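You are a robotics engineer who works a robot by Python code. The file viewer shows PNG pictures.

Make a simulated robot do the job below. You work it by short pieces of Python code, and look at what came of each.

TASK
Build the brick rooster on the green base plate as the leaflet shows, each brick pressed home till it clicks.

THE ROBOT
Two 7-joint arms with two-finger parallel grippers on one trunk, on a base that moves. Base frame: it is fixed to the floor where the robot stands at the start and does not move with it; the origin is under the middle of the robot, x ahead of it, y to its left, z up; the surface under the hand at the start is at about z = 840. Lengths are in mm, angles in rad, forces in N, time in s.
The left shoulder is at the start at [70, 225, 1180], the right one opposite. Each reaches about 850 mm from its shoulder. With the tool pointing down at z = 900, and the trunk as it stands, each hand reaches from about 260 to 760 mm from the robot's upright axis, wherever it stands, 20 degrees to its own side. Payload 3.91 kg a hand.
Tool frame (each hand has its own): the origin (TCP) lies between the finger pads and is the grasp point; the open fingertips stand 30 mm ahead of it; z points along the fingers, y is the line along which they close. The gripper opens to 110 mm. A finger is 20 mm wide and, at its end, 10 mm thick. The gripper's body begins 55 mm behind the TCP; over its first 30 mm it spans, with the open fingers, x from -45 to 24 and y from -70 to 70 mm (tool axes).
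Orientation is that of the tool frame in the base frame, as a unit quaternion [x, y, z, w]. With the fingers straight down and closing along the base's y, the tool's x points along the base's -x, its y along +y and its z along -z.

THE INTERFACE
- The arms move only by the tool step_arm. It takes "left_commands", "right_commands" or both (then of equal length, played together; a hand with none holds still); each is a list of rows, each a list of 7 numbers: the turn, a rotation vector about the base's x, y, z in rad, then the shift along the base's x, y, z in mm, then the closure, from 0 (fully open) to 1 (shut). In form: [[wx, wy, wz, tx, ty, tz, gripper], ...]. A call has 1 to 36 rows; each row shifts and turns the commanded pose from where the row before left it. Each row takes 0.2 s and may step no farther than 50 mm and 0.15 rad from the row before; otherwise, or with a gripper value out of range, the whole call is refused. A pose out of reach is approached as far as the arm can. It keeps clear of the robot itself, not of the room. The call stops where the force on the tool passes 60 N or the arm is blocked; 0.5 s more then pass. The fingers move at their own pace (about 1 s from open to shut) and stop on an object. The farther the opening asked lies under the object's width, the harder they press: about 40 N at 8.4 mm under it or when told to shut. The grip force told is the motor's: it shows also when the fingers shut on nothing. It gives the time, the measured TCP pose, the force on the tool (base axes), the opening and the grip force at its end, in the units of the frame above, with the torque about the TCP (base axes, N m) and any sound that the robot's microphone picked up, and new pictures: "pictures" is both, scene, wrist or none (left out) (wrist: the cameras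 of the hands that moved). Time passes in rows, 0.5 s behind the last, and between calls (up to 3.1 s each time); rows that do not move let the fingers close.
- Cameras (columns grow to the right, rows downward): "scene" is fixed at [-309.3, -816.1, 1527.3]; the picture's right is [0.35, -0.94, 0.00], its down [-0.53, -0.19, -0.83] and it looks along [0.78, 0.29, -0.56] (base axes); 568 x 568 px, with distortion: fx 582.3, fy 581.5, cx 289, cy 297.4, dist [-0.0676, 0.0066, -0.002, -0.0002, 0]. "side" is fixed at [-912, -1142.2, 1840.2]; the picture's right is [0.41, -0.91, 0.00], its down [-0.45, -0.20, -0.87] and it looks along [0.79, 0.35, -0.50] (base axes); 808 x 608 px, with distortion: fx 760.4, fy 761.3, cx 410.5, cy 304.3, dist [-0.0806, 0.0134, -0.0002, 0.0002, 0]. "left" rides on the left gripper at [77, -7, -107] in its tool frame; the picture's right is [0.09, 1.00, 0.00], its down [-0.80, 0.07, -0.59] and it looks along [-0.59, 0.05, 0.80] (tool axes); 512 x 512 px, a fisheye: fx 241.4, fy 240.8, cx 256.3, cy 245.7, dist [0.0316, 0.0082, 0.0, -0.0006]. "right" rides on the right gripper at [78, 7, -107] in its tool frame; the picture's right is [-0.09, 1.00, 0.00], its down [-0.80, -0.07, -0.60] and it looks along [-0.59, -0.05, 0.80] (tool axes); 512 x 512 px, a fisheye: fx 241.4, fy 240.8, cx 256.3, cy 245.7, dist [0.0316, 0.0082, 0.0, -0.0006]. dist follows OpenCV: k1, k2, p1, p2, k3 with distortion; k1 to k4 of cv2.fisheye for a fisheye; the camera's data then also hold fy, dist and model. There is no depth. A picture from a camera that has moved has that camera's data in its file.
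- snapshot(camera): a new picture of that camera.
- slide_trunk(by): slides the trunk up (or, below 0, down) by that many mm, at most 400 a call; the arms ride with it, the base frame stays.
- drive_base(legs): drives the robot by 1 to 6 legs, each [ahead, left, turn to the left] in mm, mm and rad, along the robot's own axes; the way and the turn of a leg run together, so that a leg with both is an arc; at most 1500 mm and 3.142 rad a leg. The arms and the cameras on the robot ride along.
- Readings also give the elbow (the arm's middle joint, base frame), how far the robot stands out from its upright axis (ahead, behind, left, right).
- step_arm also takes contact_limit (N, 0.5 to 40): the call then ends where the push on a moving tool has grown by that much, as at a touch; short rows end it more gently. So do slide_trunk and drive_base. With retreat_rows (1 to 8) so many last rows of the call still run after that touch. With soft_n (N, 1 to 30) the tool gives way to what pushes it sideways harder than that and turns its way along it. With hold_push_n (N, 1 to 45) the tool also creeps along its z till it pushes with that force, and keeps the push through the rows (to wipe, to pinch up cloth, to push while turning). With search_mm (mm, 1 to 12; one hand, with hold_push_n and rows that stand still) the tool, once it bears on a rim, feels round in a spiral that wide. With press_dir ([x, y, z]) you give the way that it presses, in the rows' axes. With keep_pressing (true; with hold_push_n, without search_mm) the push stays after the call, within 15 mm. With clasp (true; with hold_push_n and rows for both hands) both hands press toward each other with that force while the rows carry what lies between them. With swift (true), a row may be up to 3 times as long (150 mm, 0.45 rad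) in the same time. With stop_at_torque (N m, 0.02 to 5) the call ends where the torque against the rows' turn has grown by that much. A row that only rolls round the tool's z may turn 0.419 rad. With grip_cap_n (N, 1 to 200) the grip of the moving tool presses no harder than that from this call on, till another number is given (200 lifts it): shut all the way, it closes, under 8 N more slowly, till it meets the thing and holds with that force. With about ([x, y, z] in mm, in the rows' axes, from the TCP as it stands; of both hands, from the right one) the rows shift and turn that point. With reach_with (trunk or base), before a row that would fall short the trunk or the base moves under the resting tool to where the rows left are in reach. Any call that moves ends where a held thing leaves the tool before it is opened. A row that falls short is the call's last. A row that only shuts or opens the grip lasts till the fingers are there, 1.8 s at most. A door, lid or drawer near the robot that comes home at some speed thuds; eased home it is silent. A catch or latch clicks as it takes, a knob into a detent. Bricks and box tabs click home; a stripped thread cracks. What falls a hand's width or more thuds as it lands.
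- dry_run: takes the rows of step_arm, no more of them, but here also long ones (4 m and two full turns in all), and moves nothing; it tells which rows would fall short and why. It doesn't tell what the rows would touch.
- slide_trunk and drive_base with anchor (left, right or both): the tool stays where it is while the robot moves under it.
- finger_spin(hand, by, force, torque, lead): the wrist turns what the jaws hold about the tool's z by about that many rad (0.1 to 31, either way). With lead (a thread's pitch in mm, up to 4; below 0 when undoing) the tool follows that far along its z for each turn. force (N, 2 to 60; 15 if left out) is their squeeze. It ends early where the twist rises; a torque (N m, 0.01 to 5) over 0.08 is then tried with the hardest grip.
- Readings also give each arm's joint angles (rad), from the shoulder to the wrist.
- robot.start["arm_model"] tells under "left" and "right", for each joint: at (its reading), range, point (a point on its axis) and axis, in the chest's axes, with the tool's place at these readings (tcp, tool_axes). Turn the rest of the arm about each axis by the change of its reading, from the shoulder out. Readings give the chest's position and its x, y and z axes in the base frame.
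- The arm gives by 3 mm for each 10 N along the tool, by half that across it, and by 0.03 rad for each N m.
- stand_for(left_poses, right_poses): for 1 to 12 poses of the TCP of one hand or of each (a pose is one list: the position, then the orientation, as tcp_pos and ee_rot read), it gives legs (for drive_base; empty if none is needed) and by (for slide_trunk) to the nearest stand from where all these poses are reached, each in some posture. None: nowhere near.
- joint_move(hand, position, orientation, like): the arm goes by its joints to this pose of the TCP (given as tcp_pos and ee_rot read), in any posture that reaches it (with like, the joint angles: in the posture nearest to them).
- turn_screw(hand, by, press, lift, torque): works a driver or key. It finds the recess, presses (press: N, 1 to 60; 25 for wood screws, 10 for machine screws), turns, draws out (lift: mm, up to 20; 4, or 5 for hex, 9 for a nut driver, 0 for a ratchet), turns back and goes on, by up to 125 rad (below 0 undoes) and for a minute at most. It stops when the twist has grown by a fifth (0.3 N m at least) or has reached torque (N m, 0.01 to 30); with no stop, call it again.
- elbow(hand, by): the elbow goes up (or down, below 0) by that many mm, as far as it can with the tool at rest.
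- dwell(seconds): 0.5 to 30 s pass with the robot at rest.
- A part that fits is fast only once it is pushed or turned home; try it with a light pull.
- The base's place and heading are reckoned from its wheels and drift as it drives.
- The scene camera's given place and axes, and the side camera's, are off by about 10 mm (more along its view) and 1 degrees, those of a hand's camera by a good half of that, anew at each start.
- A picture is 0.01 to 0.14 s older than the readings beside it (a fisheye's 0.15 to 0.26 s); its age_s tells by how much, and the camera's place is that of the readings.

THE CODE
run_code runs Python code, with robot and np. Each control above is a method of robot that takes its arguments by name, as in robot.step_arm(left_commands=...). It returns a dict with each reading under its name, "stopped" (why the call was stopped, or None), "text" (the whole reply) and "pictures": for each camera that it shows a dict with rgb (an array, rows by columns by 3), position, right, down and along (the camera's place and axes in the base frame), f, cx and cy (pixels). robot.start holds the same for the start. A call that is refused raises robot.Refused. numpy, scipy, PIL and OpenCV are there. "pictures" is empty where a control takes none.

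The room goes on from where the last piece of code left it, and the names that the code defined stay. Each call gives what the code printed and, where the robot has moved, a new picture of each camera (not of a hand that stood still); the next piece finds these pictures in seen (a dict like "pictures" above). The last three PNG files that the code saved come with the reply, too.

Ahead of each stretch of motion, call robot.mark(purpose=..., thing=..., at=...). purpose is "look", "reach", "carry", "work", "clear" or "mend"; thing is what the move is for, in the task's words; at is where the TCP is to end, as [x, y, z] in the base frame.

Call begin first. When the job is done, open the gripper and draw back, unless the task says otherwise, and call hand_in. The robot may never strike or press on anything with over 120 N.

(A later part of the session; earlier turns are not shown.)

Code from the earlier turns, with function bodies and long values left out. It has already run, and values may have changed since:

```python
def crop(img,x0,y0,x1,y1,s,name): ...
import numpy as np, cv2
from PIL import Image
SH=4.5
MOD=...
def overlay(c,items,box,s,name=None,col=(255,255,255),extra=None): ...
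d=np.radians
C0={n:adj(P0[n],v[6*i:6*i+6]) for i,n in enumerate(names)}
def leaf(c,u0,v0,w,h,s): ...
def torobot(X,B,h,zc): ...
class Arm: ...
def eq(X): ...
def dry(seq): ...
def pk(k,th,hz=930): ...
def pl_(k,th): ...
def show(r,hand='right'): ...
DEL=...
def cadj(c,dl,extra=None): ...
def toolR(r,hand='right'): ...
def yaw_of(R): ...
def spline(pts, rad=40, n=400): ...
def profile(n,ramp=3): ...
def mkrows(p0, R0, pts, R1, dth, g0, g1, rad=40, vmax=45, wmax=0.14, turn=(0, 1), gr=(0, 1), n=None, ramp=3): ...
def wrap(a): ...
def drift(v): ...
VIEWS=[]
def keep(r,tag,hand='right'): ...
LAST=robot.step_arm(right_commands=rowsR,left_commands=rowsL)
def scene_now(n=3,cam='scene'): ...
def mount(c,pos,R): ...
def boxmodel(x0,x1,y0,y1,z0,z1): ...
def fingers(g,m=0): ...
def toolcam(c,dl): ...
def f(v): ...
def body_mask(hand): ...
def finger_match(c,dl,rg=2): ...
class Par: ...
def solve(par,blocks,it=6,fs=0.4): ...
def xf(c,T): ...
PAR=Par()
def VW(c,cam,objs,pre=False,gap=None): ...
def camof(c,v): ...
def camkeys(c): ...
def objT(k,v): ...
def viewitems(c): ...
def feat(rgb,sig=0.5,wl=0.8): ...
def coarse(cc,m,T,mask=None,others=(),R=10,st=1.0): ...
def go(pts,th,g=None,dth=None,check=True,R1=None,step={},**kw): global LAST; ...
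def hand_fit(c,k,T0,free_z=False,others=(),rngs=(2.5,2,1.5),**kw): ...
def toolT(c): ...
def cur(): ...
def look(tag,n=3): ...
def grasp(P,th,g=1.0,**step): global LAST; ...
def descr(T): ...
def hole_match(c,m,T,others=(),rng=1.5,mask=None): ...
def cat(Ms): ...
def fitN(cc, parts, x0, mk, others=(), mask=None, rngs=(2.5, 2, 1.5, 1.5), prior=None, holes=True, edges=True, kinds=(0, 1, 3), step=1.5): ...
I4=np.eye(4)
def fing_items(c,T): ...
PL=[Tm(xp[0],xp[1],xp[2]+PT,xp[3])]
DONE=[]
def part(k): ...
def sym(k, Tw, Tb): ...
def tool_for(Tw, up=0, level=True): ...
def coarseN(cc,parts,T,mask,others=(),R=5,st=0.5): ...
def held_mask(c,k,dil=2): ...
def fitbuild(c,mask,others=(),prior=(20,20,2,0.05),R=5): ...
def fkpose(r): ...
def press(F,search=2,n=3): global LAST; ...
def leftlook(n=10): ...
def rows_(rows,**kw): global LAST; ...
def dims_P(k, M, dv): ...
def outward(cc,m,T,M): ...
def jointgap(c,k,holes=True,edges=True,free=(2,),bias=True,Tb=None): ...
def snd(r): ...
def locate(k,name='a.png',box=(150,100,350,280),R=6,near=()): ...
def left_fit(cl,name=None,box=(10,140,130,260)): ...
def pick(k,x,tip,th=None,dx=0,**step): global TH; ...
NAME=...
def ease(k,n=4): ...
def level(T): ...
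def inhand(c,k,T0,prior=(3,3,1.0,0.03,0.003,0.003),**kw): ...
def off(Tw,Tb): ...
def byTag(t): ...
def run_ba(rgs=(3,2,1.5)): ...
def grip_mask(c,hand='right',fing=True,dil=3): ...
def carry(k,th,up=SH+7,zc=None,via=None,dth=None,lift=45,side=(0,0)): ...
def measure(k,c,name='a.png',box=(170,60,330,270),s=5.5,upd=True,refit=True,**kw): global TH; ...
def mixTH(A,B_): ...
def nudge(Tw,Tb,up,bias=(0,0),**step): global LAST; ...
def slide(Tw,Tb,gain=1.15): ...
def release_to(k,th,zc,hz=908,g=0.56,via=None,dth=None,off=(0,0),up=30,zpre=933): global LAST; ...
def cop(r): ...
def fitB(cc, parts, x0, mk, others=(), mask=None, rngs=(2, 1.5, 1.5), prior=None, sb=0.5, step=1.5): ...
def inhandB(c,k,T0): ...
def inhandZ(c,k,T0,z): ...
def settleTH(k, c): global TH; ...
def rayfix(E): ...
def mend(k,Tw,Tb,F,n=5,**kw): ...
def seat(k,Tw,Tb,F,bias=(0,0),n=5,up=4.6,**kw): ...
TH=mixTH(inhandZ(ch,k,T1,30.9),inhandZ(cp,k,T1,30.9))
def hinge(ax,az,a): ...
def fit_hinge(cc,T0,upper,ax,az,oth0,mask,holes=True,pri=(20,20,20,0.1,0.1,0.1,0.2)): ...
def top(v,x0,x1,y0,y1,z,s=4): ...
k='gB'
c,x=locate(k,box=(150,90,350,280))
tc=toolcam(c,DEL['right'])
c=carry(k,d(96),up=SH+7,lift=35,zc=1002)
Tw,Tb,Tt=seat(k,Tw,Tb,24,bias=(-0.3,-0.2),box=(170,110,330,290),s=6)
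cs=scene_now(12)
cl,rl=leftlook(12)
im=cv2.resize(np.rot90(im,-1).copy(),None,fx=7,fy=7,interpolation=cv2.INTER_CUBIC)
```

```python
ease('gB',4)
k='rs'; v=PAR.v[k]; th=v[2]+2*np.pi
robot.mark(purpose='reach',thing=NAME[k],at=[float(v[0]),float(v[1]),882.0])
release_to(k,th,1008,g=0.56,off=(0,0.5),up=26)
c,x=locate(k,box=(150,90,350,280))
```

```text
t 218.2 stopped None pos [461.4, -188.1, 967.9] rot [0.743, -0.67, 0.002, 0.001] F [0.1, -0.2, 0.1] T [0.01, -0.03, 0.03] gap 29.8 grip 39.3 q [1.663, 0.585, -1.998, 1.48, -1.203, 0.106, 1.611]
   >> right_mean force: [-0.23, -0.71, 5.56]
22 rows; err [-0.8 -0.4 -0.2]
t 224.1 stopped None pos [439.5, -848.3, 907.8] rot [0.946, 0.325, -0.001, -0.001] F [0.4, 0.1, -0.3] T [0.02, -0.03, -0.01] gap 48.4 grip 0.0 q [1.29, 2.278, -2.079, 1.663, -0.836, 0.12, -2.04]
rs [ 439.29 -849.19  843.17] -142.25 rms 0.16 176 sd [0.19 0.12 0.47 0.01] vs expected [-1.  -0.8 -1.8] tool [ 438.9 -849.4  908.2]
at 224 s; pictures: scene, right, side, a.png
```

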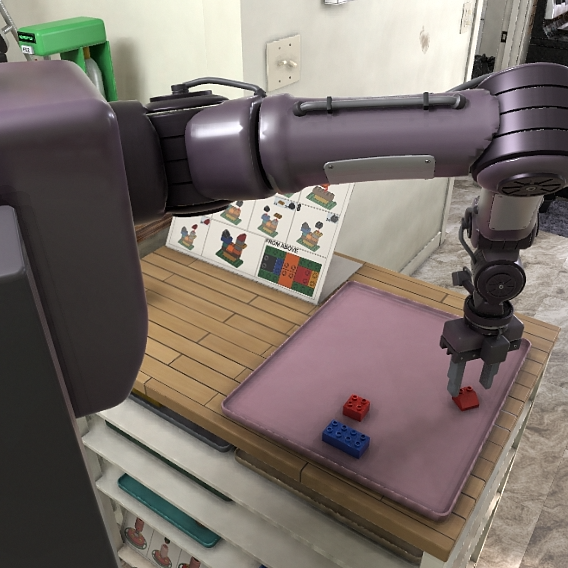

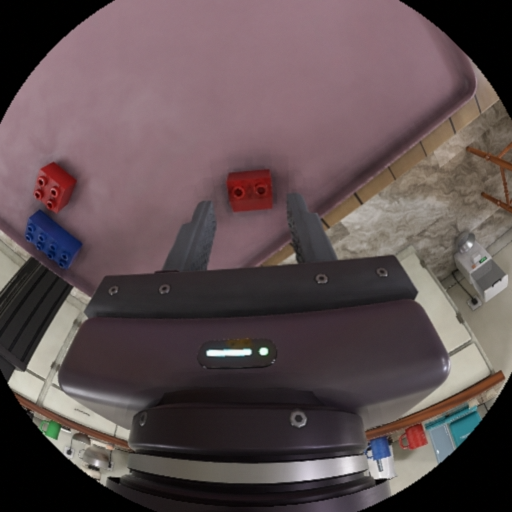

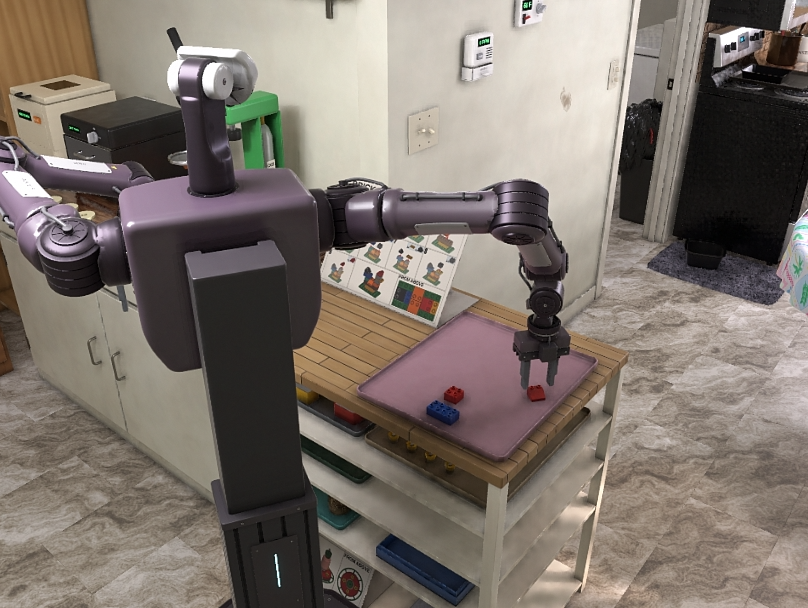

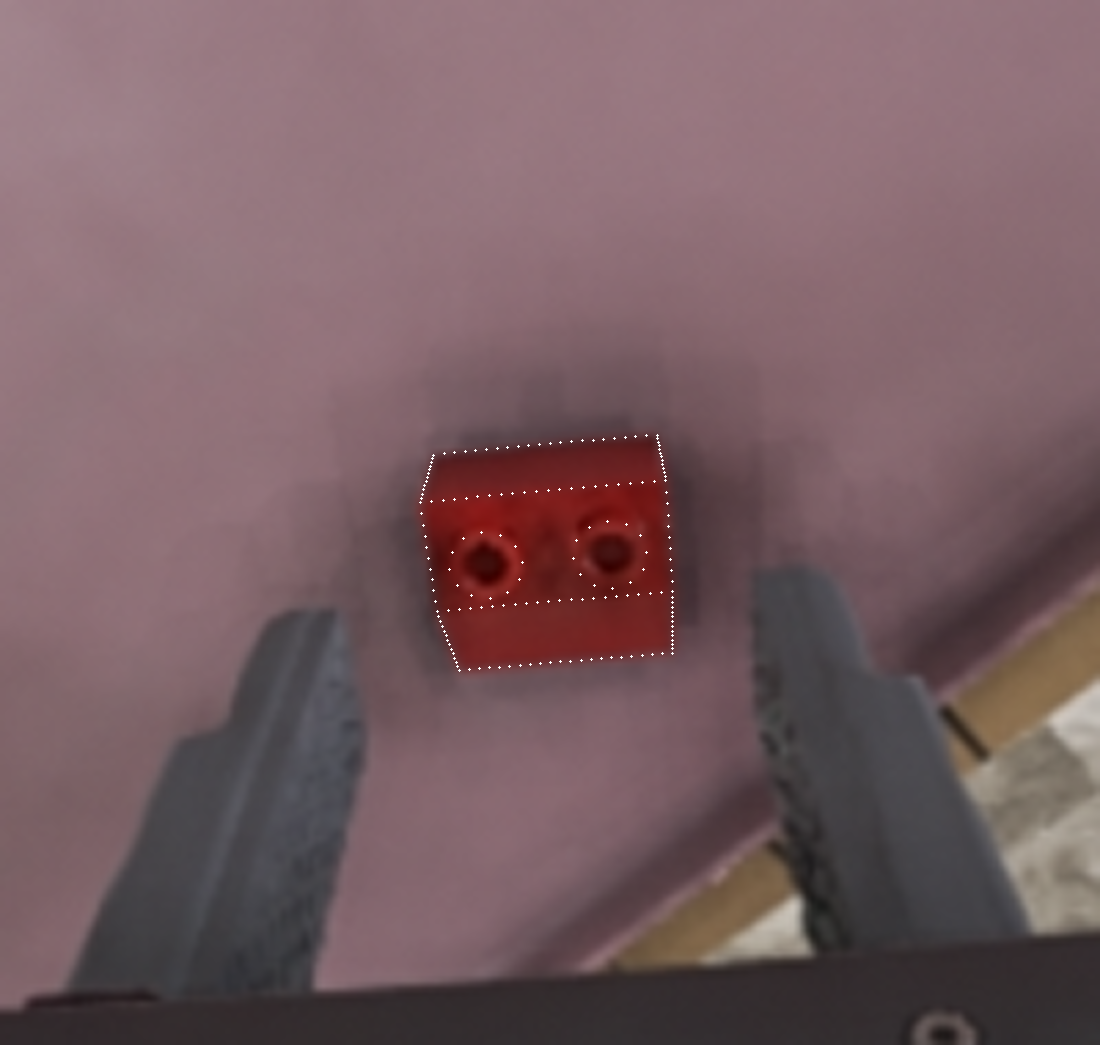

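```python
x[2]=845.0
c=pick(k,x,6.5,th=x[3]+2*np.pi,dx=-1); THfix=TH.copy()
assert 28<LAST['right_finger_gap']<33
tc=toolcam(c,DEL['right']); overlay(tc,[(MOD[k],TH)]+fing_items(c,I4),(170,140,330,280),6,'b.png')
PL[0][2,3]=845.0
c=carry(k,d(96),up=SH+7,lift=35,zc=1021)
settleTH(k,c); Tw,Tb,Tt=measure(k,c,refit=False,box=(170,110,330,290),s=6)
```

```text
t 226.4 stopped None pos [440.3, -847.5, 879.7] rot [0.946, 0.323, -0.003, 0.001] F [0.4, 0.1, 0.1] T [-0.02, -0.01, 0.0] gap 30.7 grip 40.4 q [1.332, 2.217, -2.183, 1.613, -0.764, 0.106, -2.019]
expected pos [-1.19  0.31 34.79]  turn(deg; about tool-forward, tool-y, up) [-0.16  0.29  0.15]
held pos [-1.09  0.01 36.38]  turn(deg; about tool-forward, tool-y, up) [-0.02 -0.31 -0.1 ] 0.19 176
21 rows; err [1.9 1.1 0.6] yaw err 0.43
t 231.6 stopped None pos [462.9, -187.1, 995.9] rot [0.744, -0.668, 0.0, -0.001] F [-0.5, 0.0, -0.1] T [0.03, 0.04, 0.05] gap 30.7 grip 40.1 q [1.73, 0.592, -2.007, 1.51, -1.229, 0.147, 1.621]
kin 35.14 vision 36.38 35.79 at grasp pos [-0.42  0.14 35.18]  turn(deg; about tool-forward, tool-y, up) [ 0.    0.   -0.02] | now pos [-0.54 -0.1  35.18]  turn(deg; about tool-forward, tool-y, up) [0.   0.   0.25]
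plate [ 457.96 -155.62  846.33] -84.38 rms 0.34 525 sd [0.07 0.11 0.29 0.  ] coarse 0.0 0.0
brick off target (along, across, up) [-1.81  1.66 11.07] turn deg [ 0.1 -0.1  0.6]
at 232 s; pictures: scene, right, side, b.png, a.png
```

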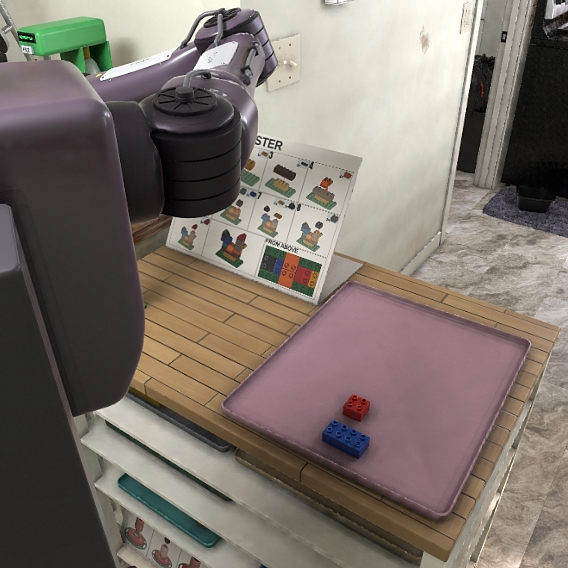

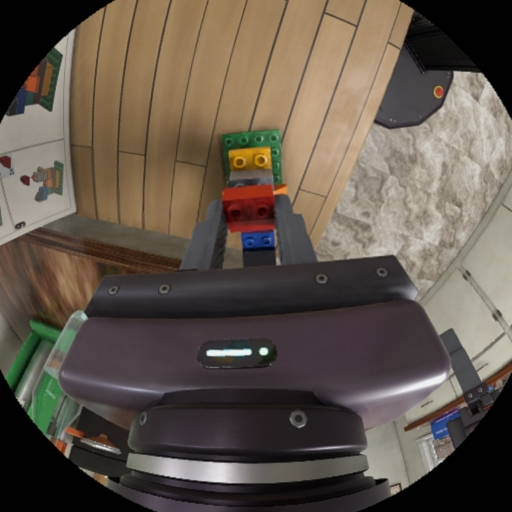

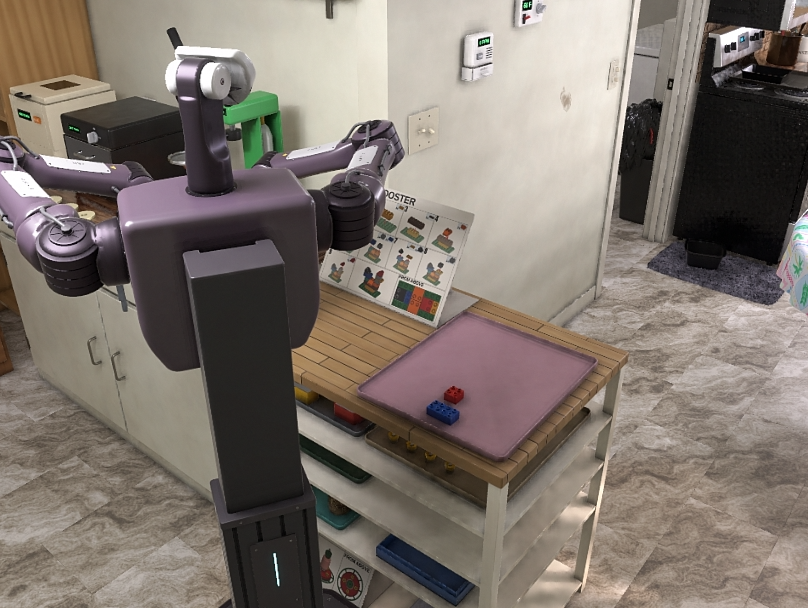

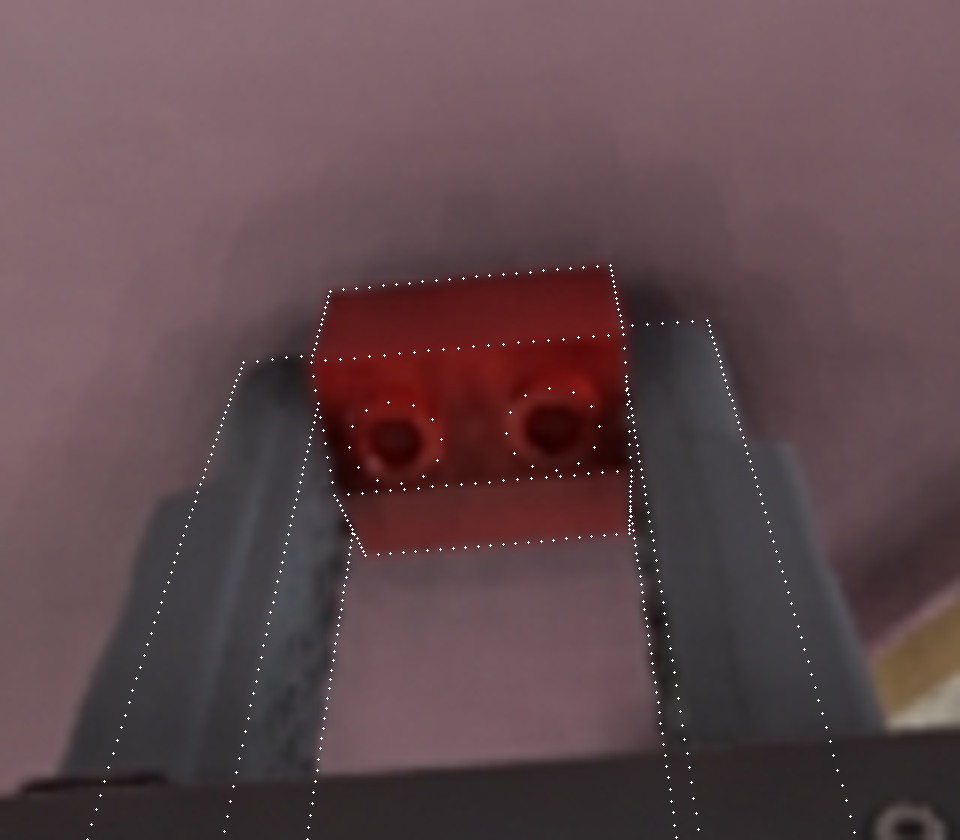

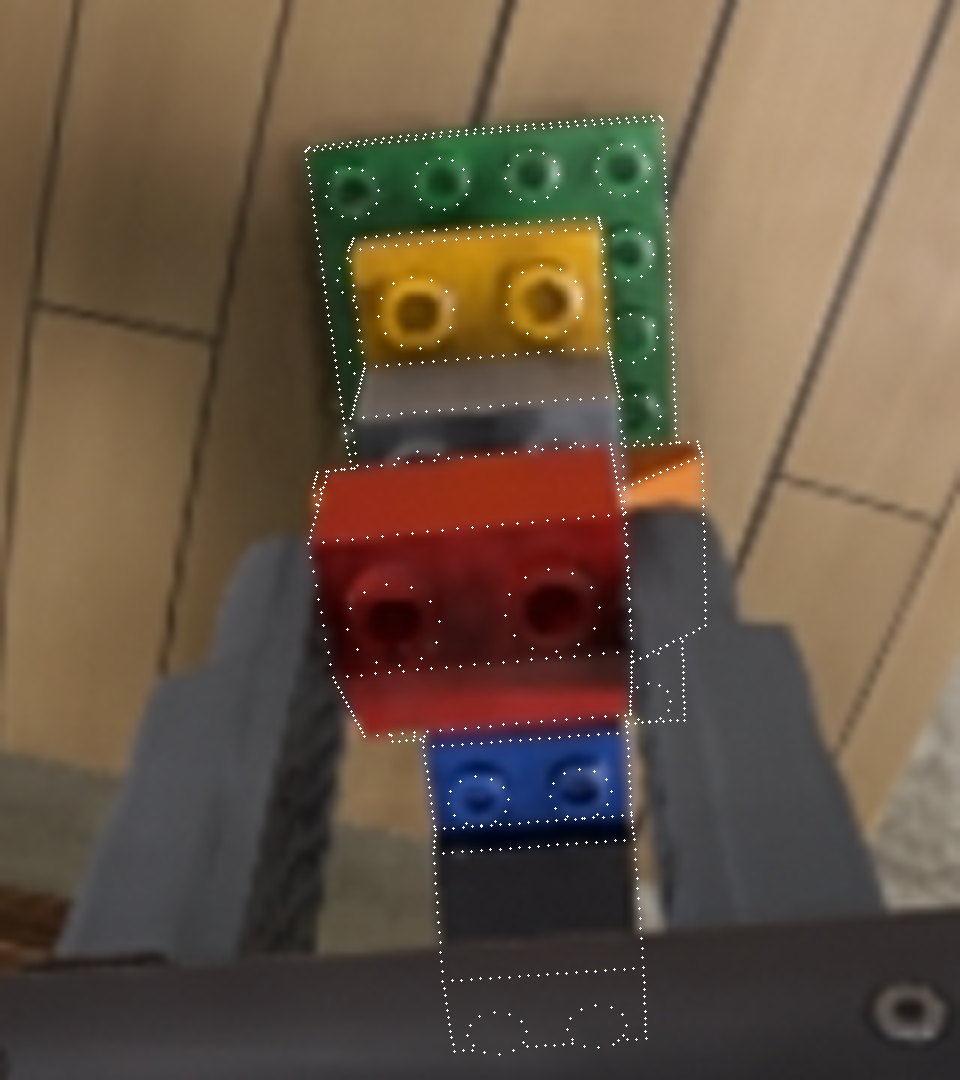

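```python
Tw,Tb,Tt=seat(k,Tw,Tb,24,bias=(-0.3,-0.1),up=4.2,box=(170,110,330,290),s=6)
```

```text
nudge [-1.6  -1.68 -6.87] [ 0.   0.  -0.6]
t 232.7 stopped None pos [460.7, -189.8, 987.6] rot [0.738, -0.675, 0.0, 0.001] F [-0.9, 0.2, 0.3] T [0.01, 0.01, 0.0] gap 30.7 grip 40.2 q [1.714, 0.595, -2.007, 1.513, -1.222, 0.136, 1.641]
plate [ 456.86 -155.    845.21] -84.54 rms 0.34 497 sd [0.07 0.11 0.25 0.  ] coarse -1.0 0.0
brick off target (along, across, up) [ 1.17 -0.81  5.31] turn deg [-0.12 -0.13 -0.32]
touch [0.67 1.49]
t 233.8 stopped None pos [460.9, -187.4, 988.0] rot [0.738, -0.675, 0.0, 0.001] F [-0.1, -1.3, 1.9] T [0.0, -0.02, 0.0] gap 30.7 grip 39.6 q [1.71, 0.59, -2.007, 1.503, -1.22, 0.138, 1.635]
   >> right_mean force: [-0.29, -1.24, 3.69]
plate [ 456.54 -155.76  845.26] -84.31 rms 0.32 501 sd [0.07 0.11 0.24 0.  ] coarse 0.0 -1.0
brick off target (along, across, up) [-0.07 -0.1   3.6 ] turn deg [-0.18 -0.1  -0.38]
t 235.0 stopped None pos [461.0, -188.9, 983.0] rot [0.739, -0.674, 0.0, 0.0] F [-0.9, -5.2, 23.1] T [-0.14, 0.08, 0.04] gap 30.7 grip 40.3 q [1.695, 0.579, -2.007, 1.48, -1.211, 0.134, 1.625]
   >> right_mean force: [-0.28, -3.08, 15.68]
   >> heard: click
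centre of pressure [-1.6 -1.9]
plate [ 456.09 -155.22  845.39] -84.41 rms 0.3 465 sd [0.07 0.1  0.23 0.  ] coarse -0.5 0.5
brick off target (along, across, up) [-0.73  0.14 -0.6 ] turn deg [ 0.02  0.05 -0.3 ]
at 235 s; pictures: scene, right, side, a.png
```

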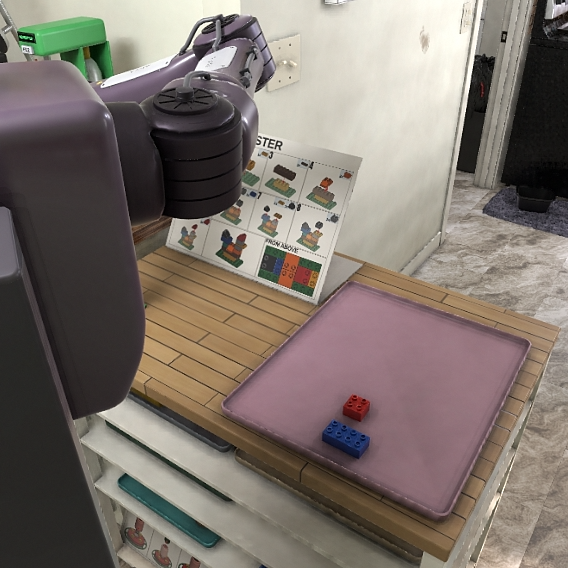

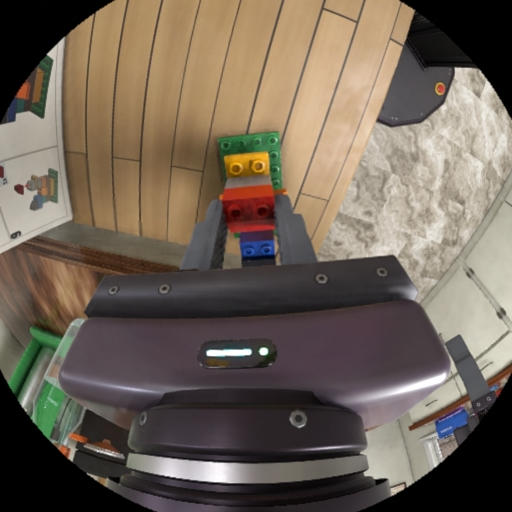

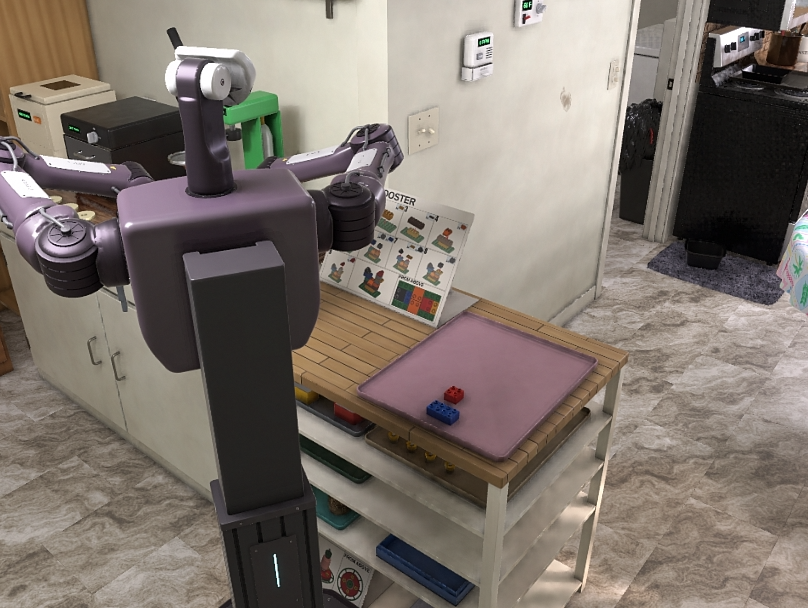

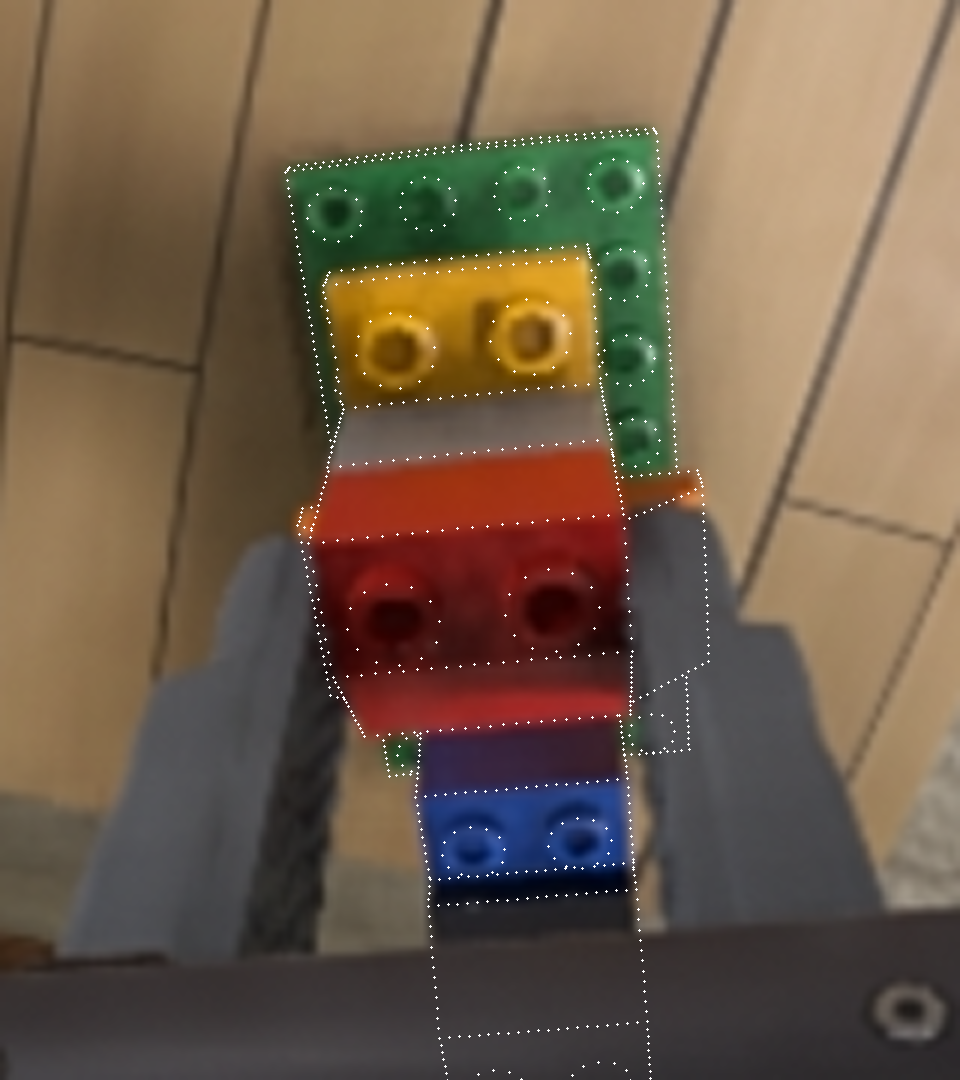

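```python
DONE.append('rs')
p0,R0=cur(); end=[450.0,-215.0,1100.0]
robot.mark(purpose='clear',thing='brick rooster',at=end)
press(1.5,search=0,n=4)
p0,R0=cur()
rows=[[0,0,0,0,0,0,0.56]]+mkrows(p0,R0,[[p0[0],p0[1],1050],end],R0,0,0.56,0.0,rad=25,gr=(0.3,1),vmax=30)
print(len(rows),robot.dry_run(right_commands=rows)['text'])
rows_(rows)
c=look('final',n=8)
cc,parts,Tp,M=fitbuild(c,grip_mask(c),R=7); PL[0]=Tp
overlay(cc,[(m,Tp@T) for m,T in parts],(190,130,320,280),7,'a.png')
cl,rl=leftlook(16); ccl,Tl=left_fit(cl,'b.png',box=(0,160,125,285))
crop(cl['rgb'],0,160,125,285,8,'c.png')
```

```text
t 236.0 stopped None pos [461.3, -188.8, 983.2] rot [0.737, -0.676, -0.001, 0.0] F [-0.7, -0.3, -0.2] T [0.03, -0.01, -0.04] gap 30.7 grip 40.0 q [1.7, 0.592, -2.002, 1.501, -1.216, 0.127, 1.634]
   >> right_mean force: [-0.51, -1.23, 6.54]
9 every row is in reach
t 238.8 stopped None pos [450.5, -212.9, 1098.4] rot [0.738, -0.675, 0.0, 0.002] F [1.2, 0.1, -0.2] T [0.01, 0.01, 0.02] gap 109.8 grip 0.1 q [2.073, 0.656, -2.117, 1.723, -1.29, 0.353, 1.731]
plate [ 457.1  -156.67  846.13] -84.95 rms 0.4 1475 sd [0.04 0.15 0.37 0.  ] coarse 1.0 -1.0
left view: plate [ 465.  -159.1] -84.04 0.39 1467
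at 239 s; pictures: scene, right, side, a.png, b.png, c.png
```

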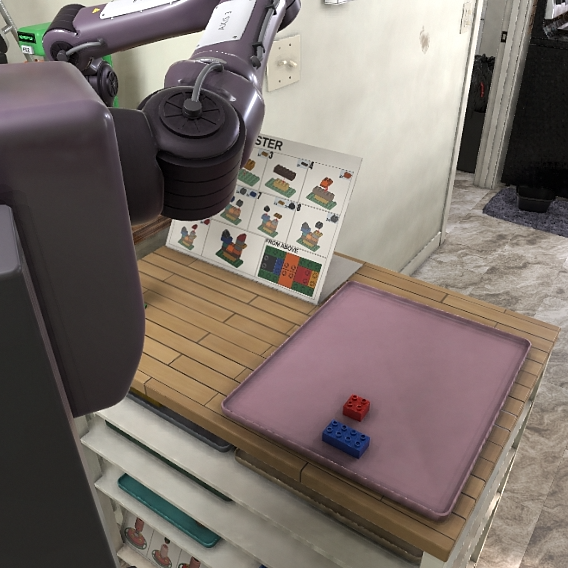

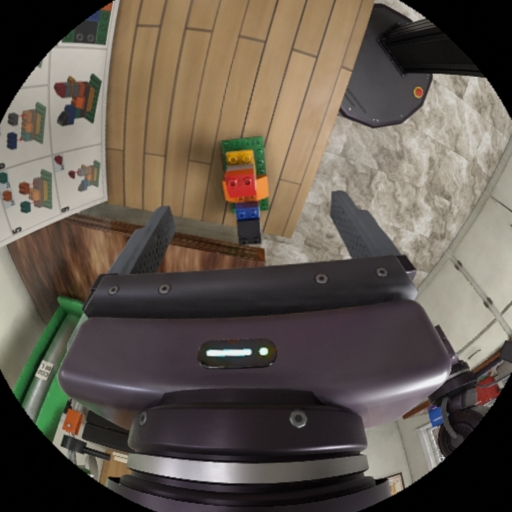

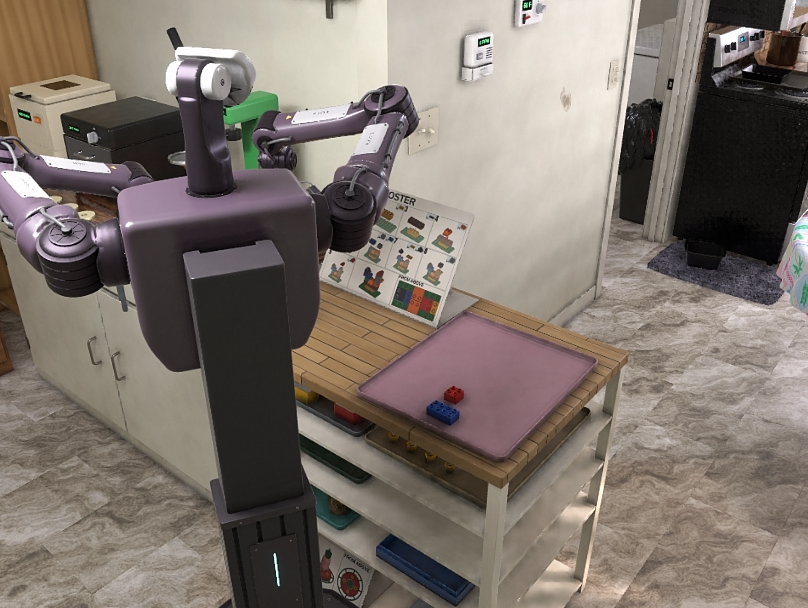

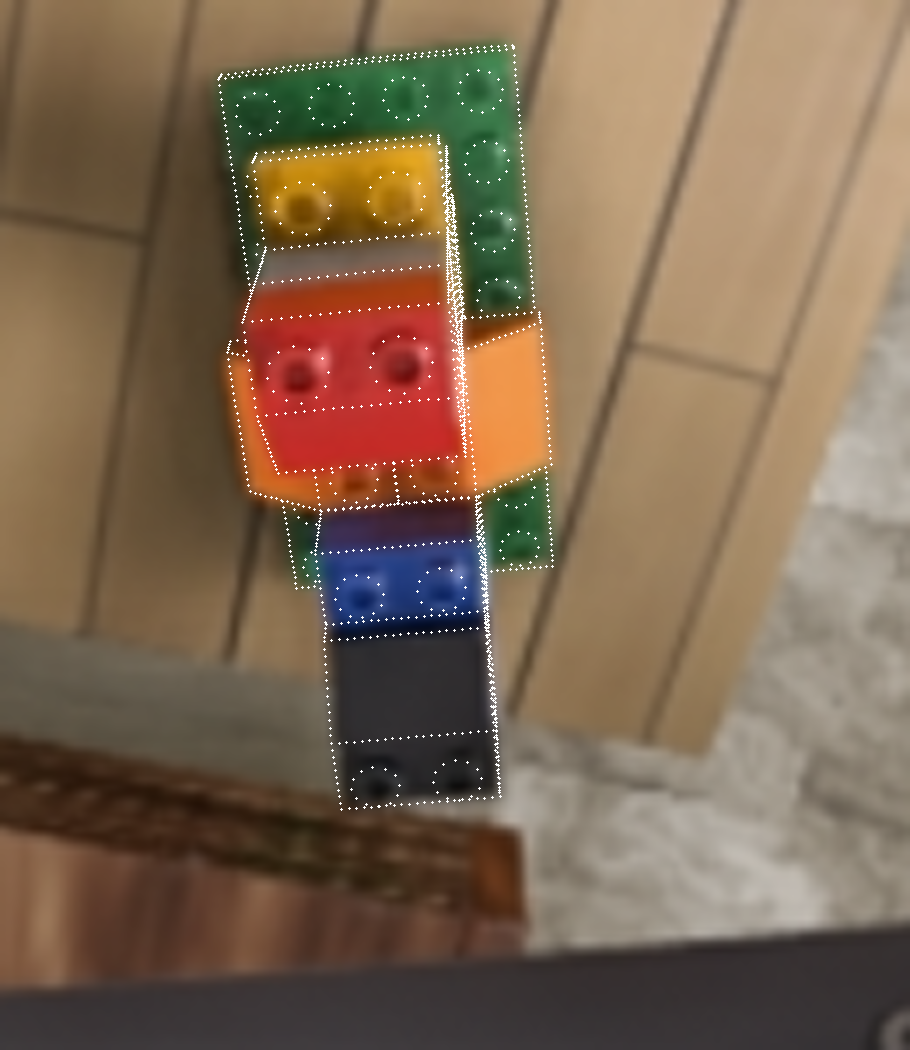

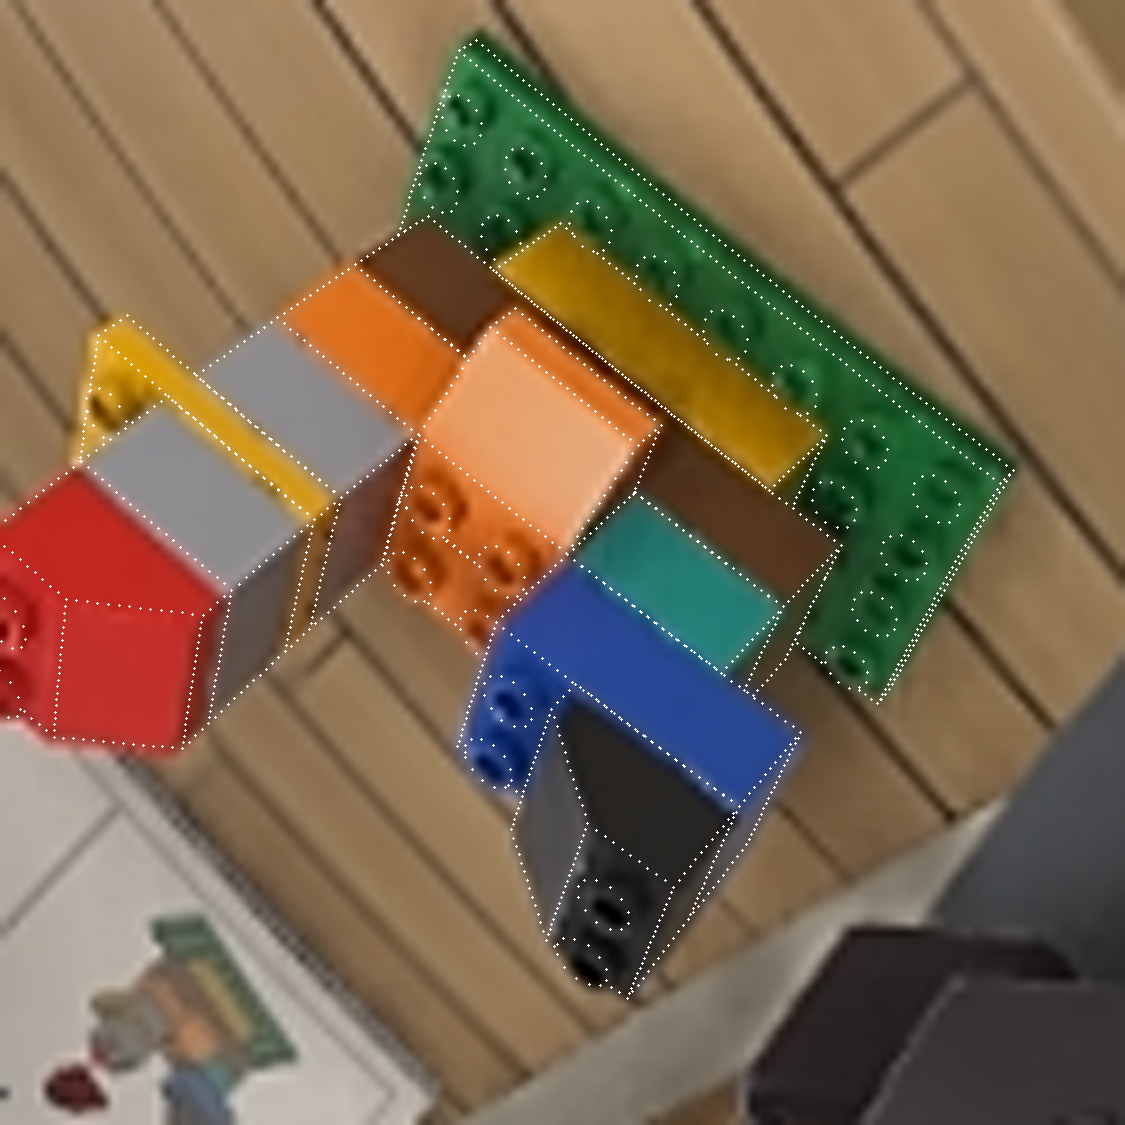

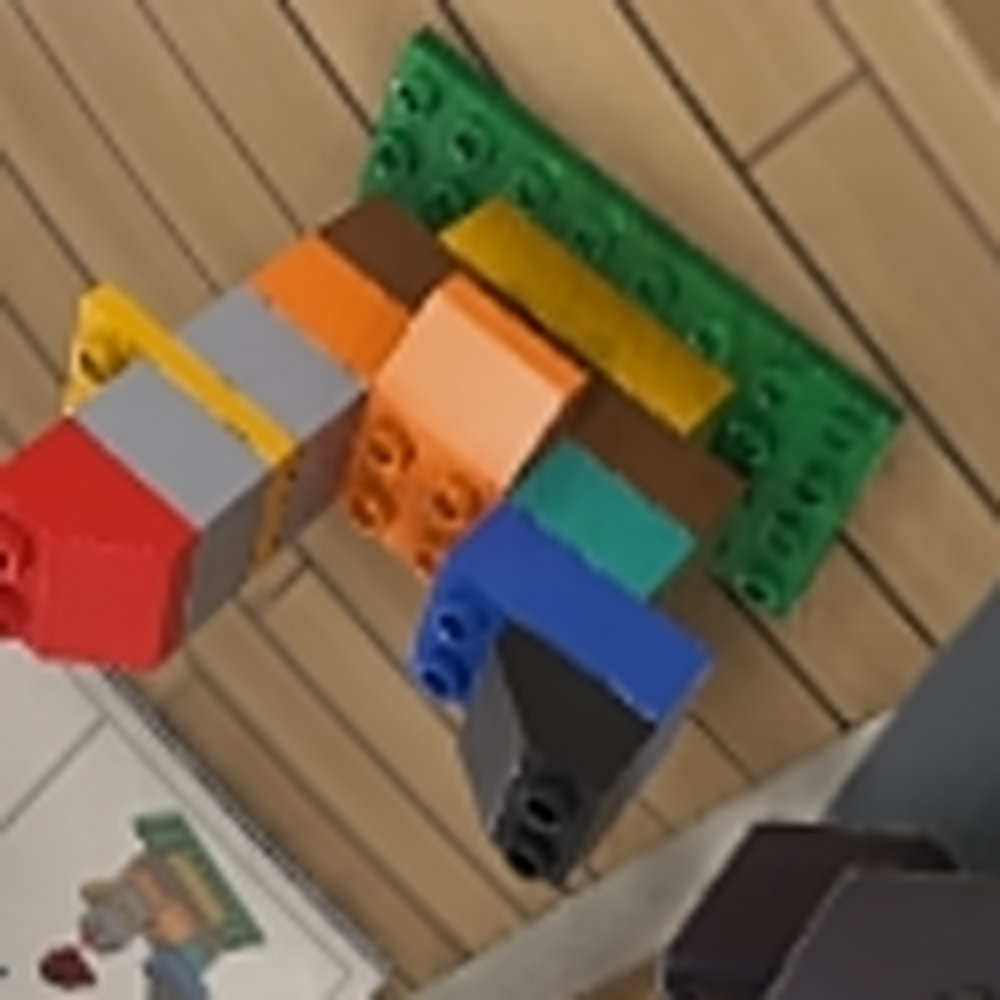

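```python
im=c['rgb'][0:245,0:120]; im=cv2.resize(np.rot90(im,-1).copy(),None,fx=5,fy=5,interpolation=cv2.INTER_CUBIC); Image.fromarray(im).save('a.png')
s0=C0['scene']['rgb']; s1=scene_now(6)['rgb']
Image.fromarray(cv2.resize(np.hstack([s0[130:540,150:560],s1[130:540,150:560]]).astype(np.uint8),None,fx=1.5,fy=1.5,interpolation=cv2.INTER_CUBIC)).save('b.png')
print(DONE,len(DONE),PL[0][:3,3].round(1))
```

```text
['y24', 'brown', 'osA', 'osB', 'o22', 'teal', 'gA', 'b23', 'yp', 'blk', 'gB', 'rs'] 12 [ 457.1 -156.7  846.1]
at 239 s; pictures: a.png, b.png
```

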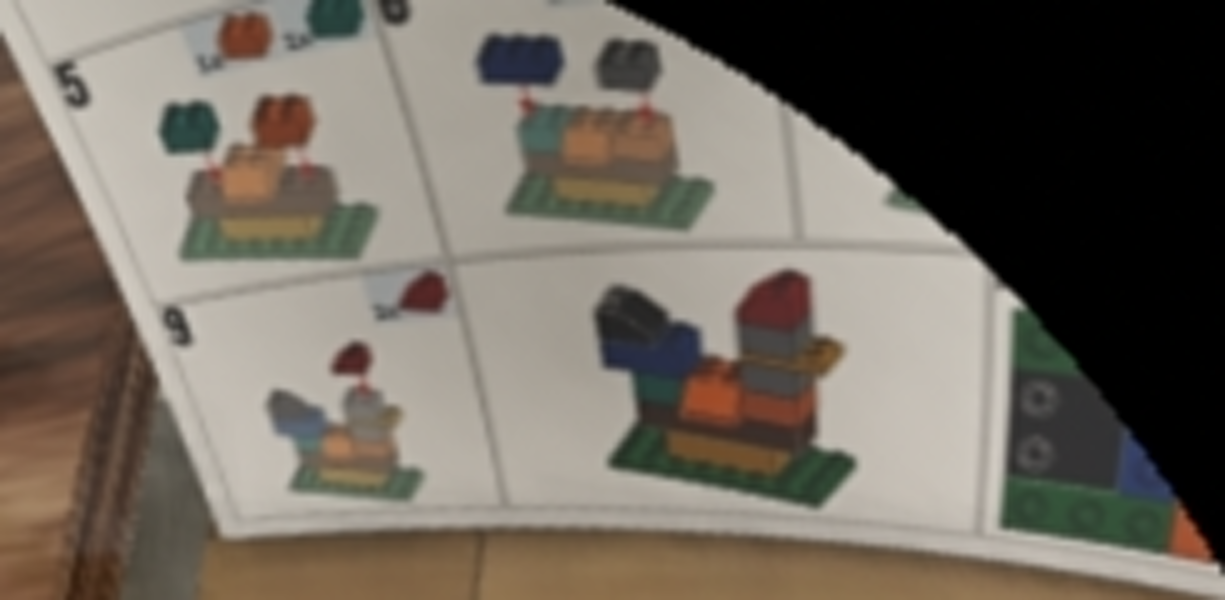

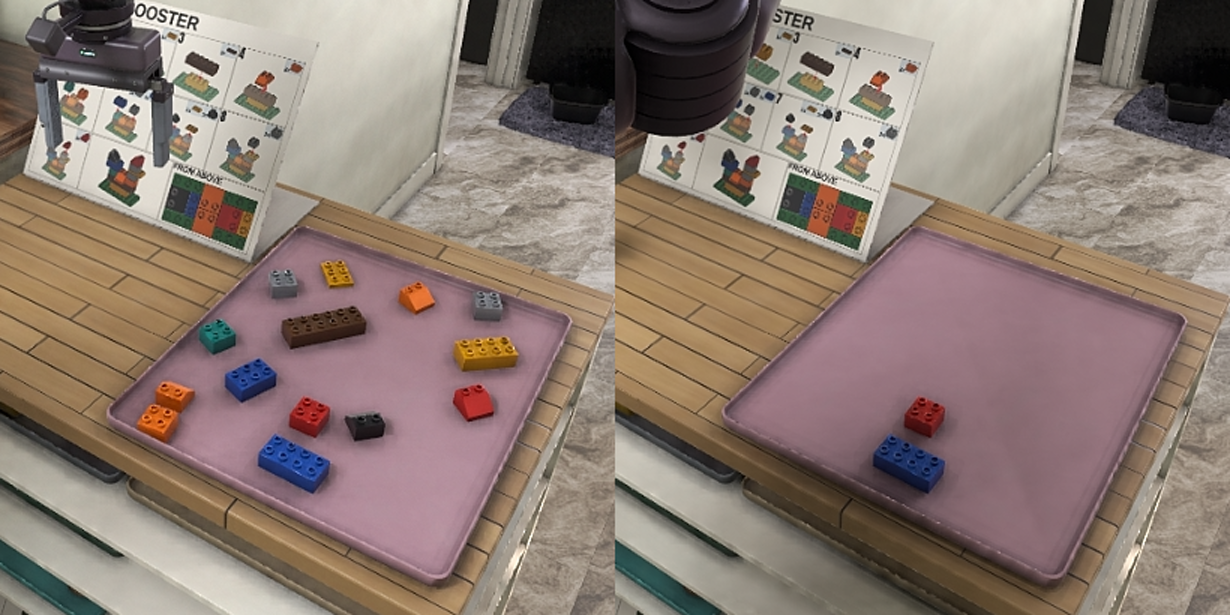

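Request:
hand_in()

```text
Handed in.
```

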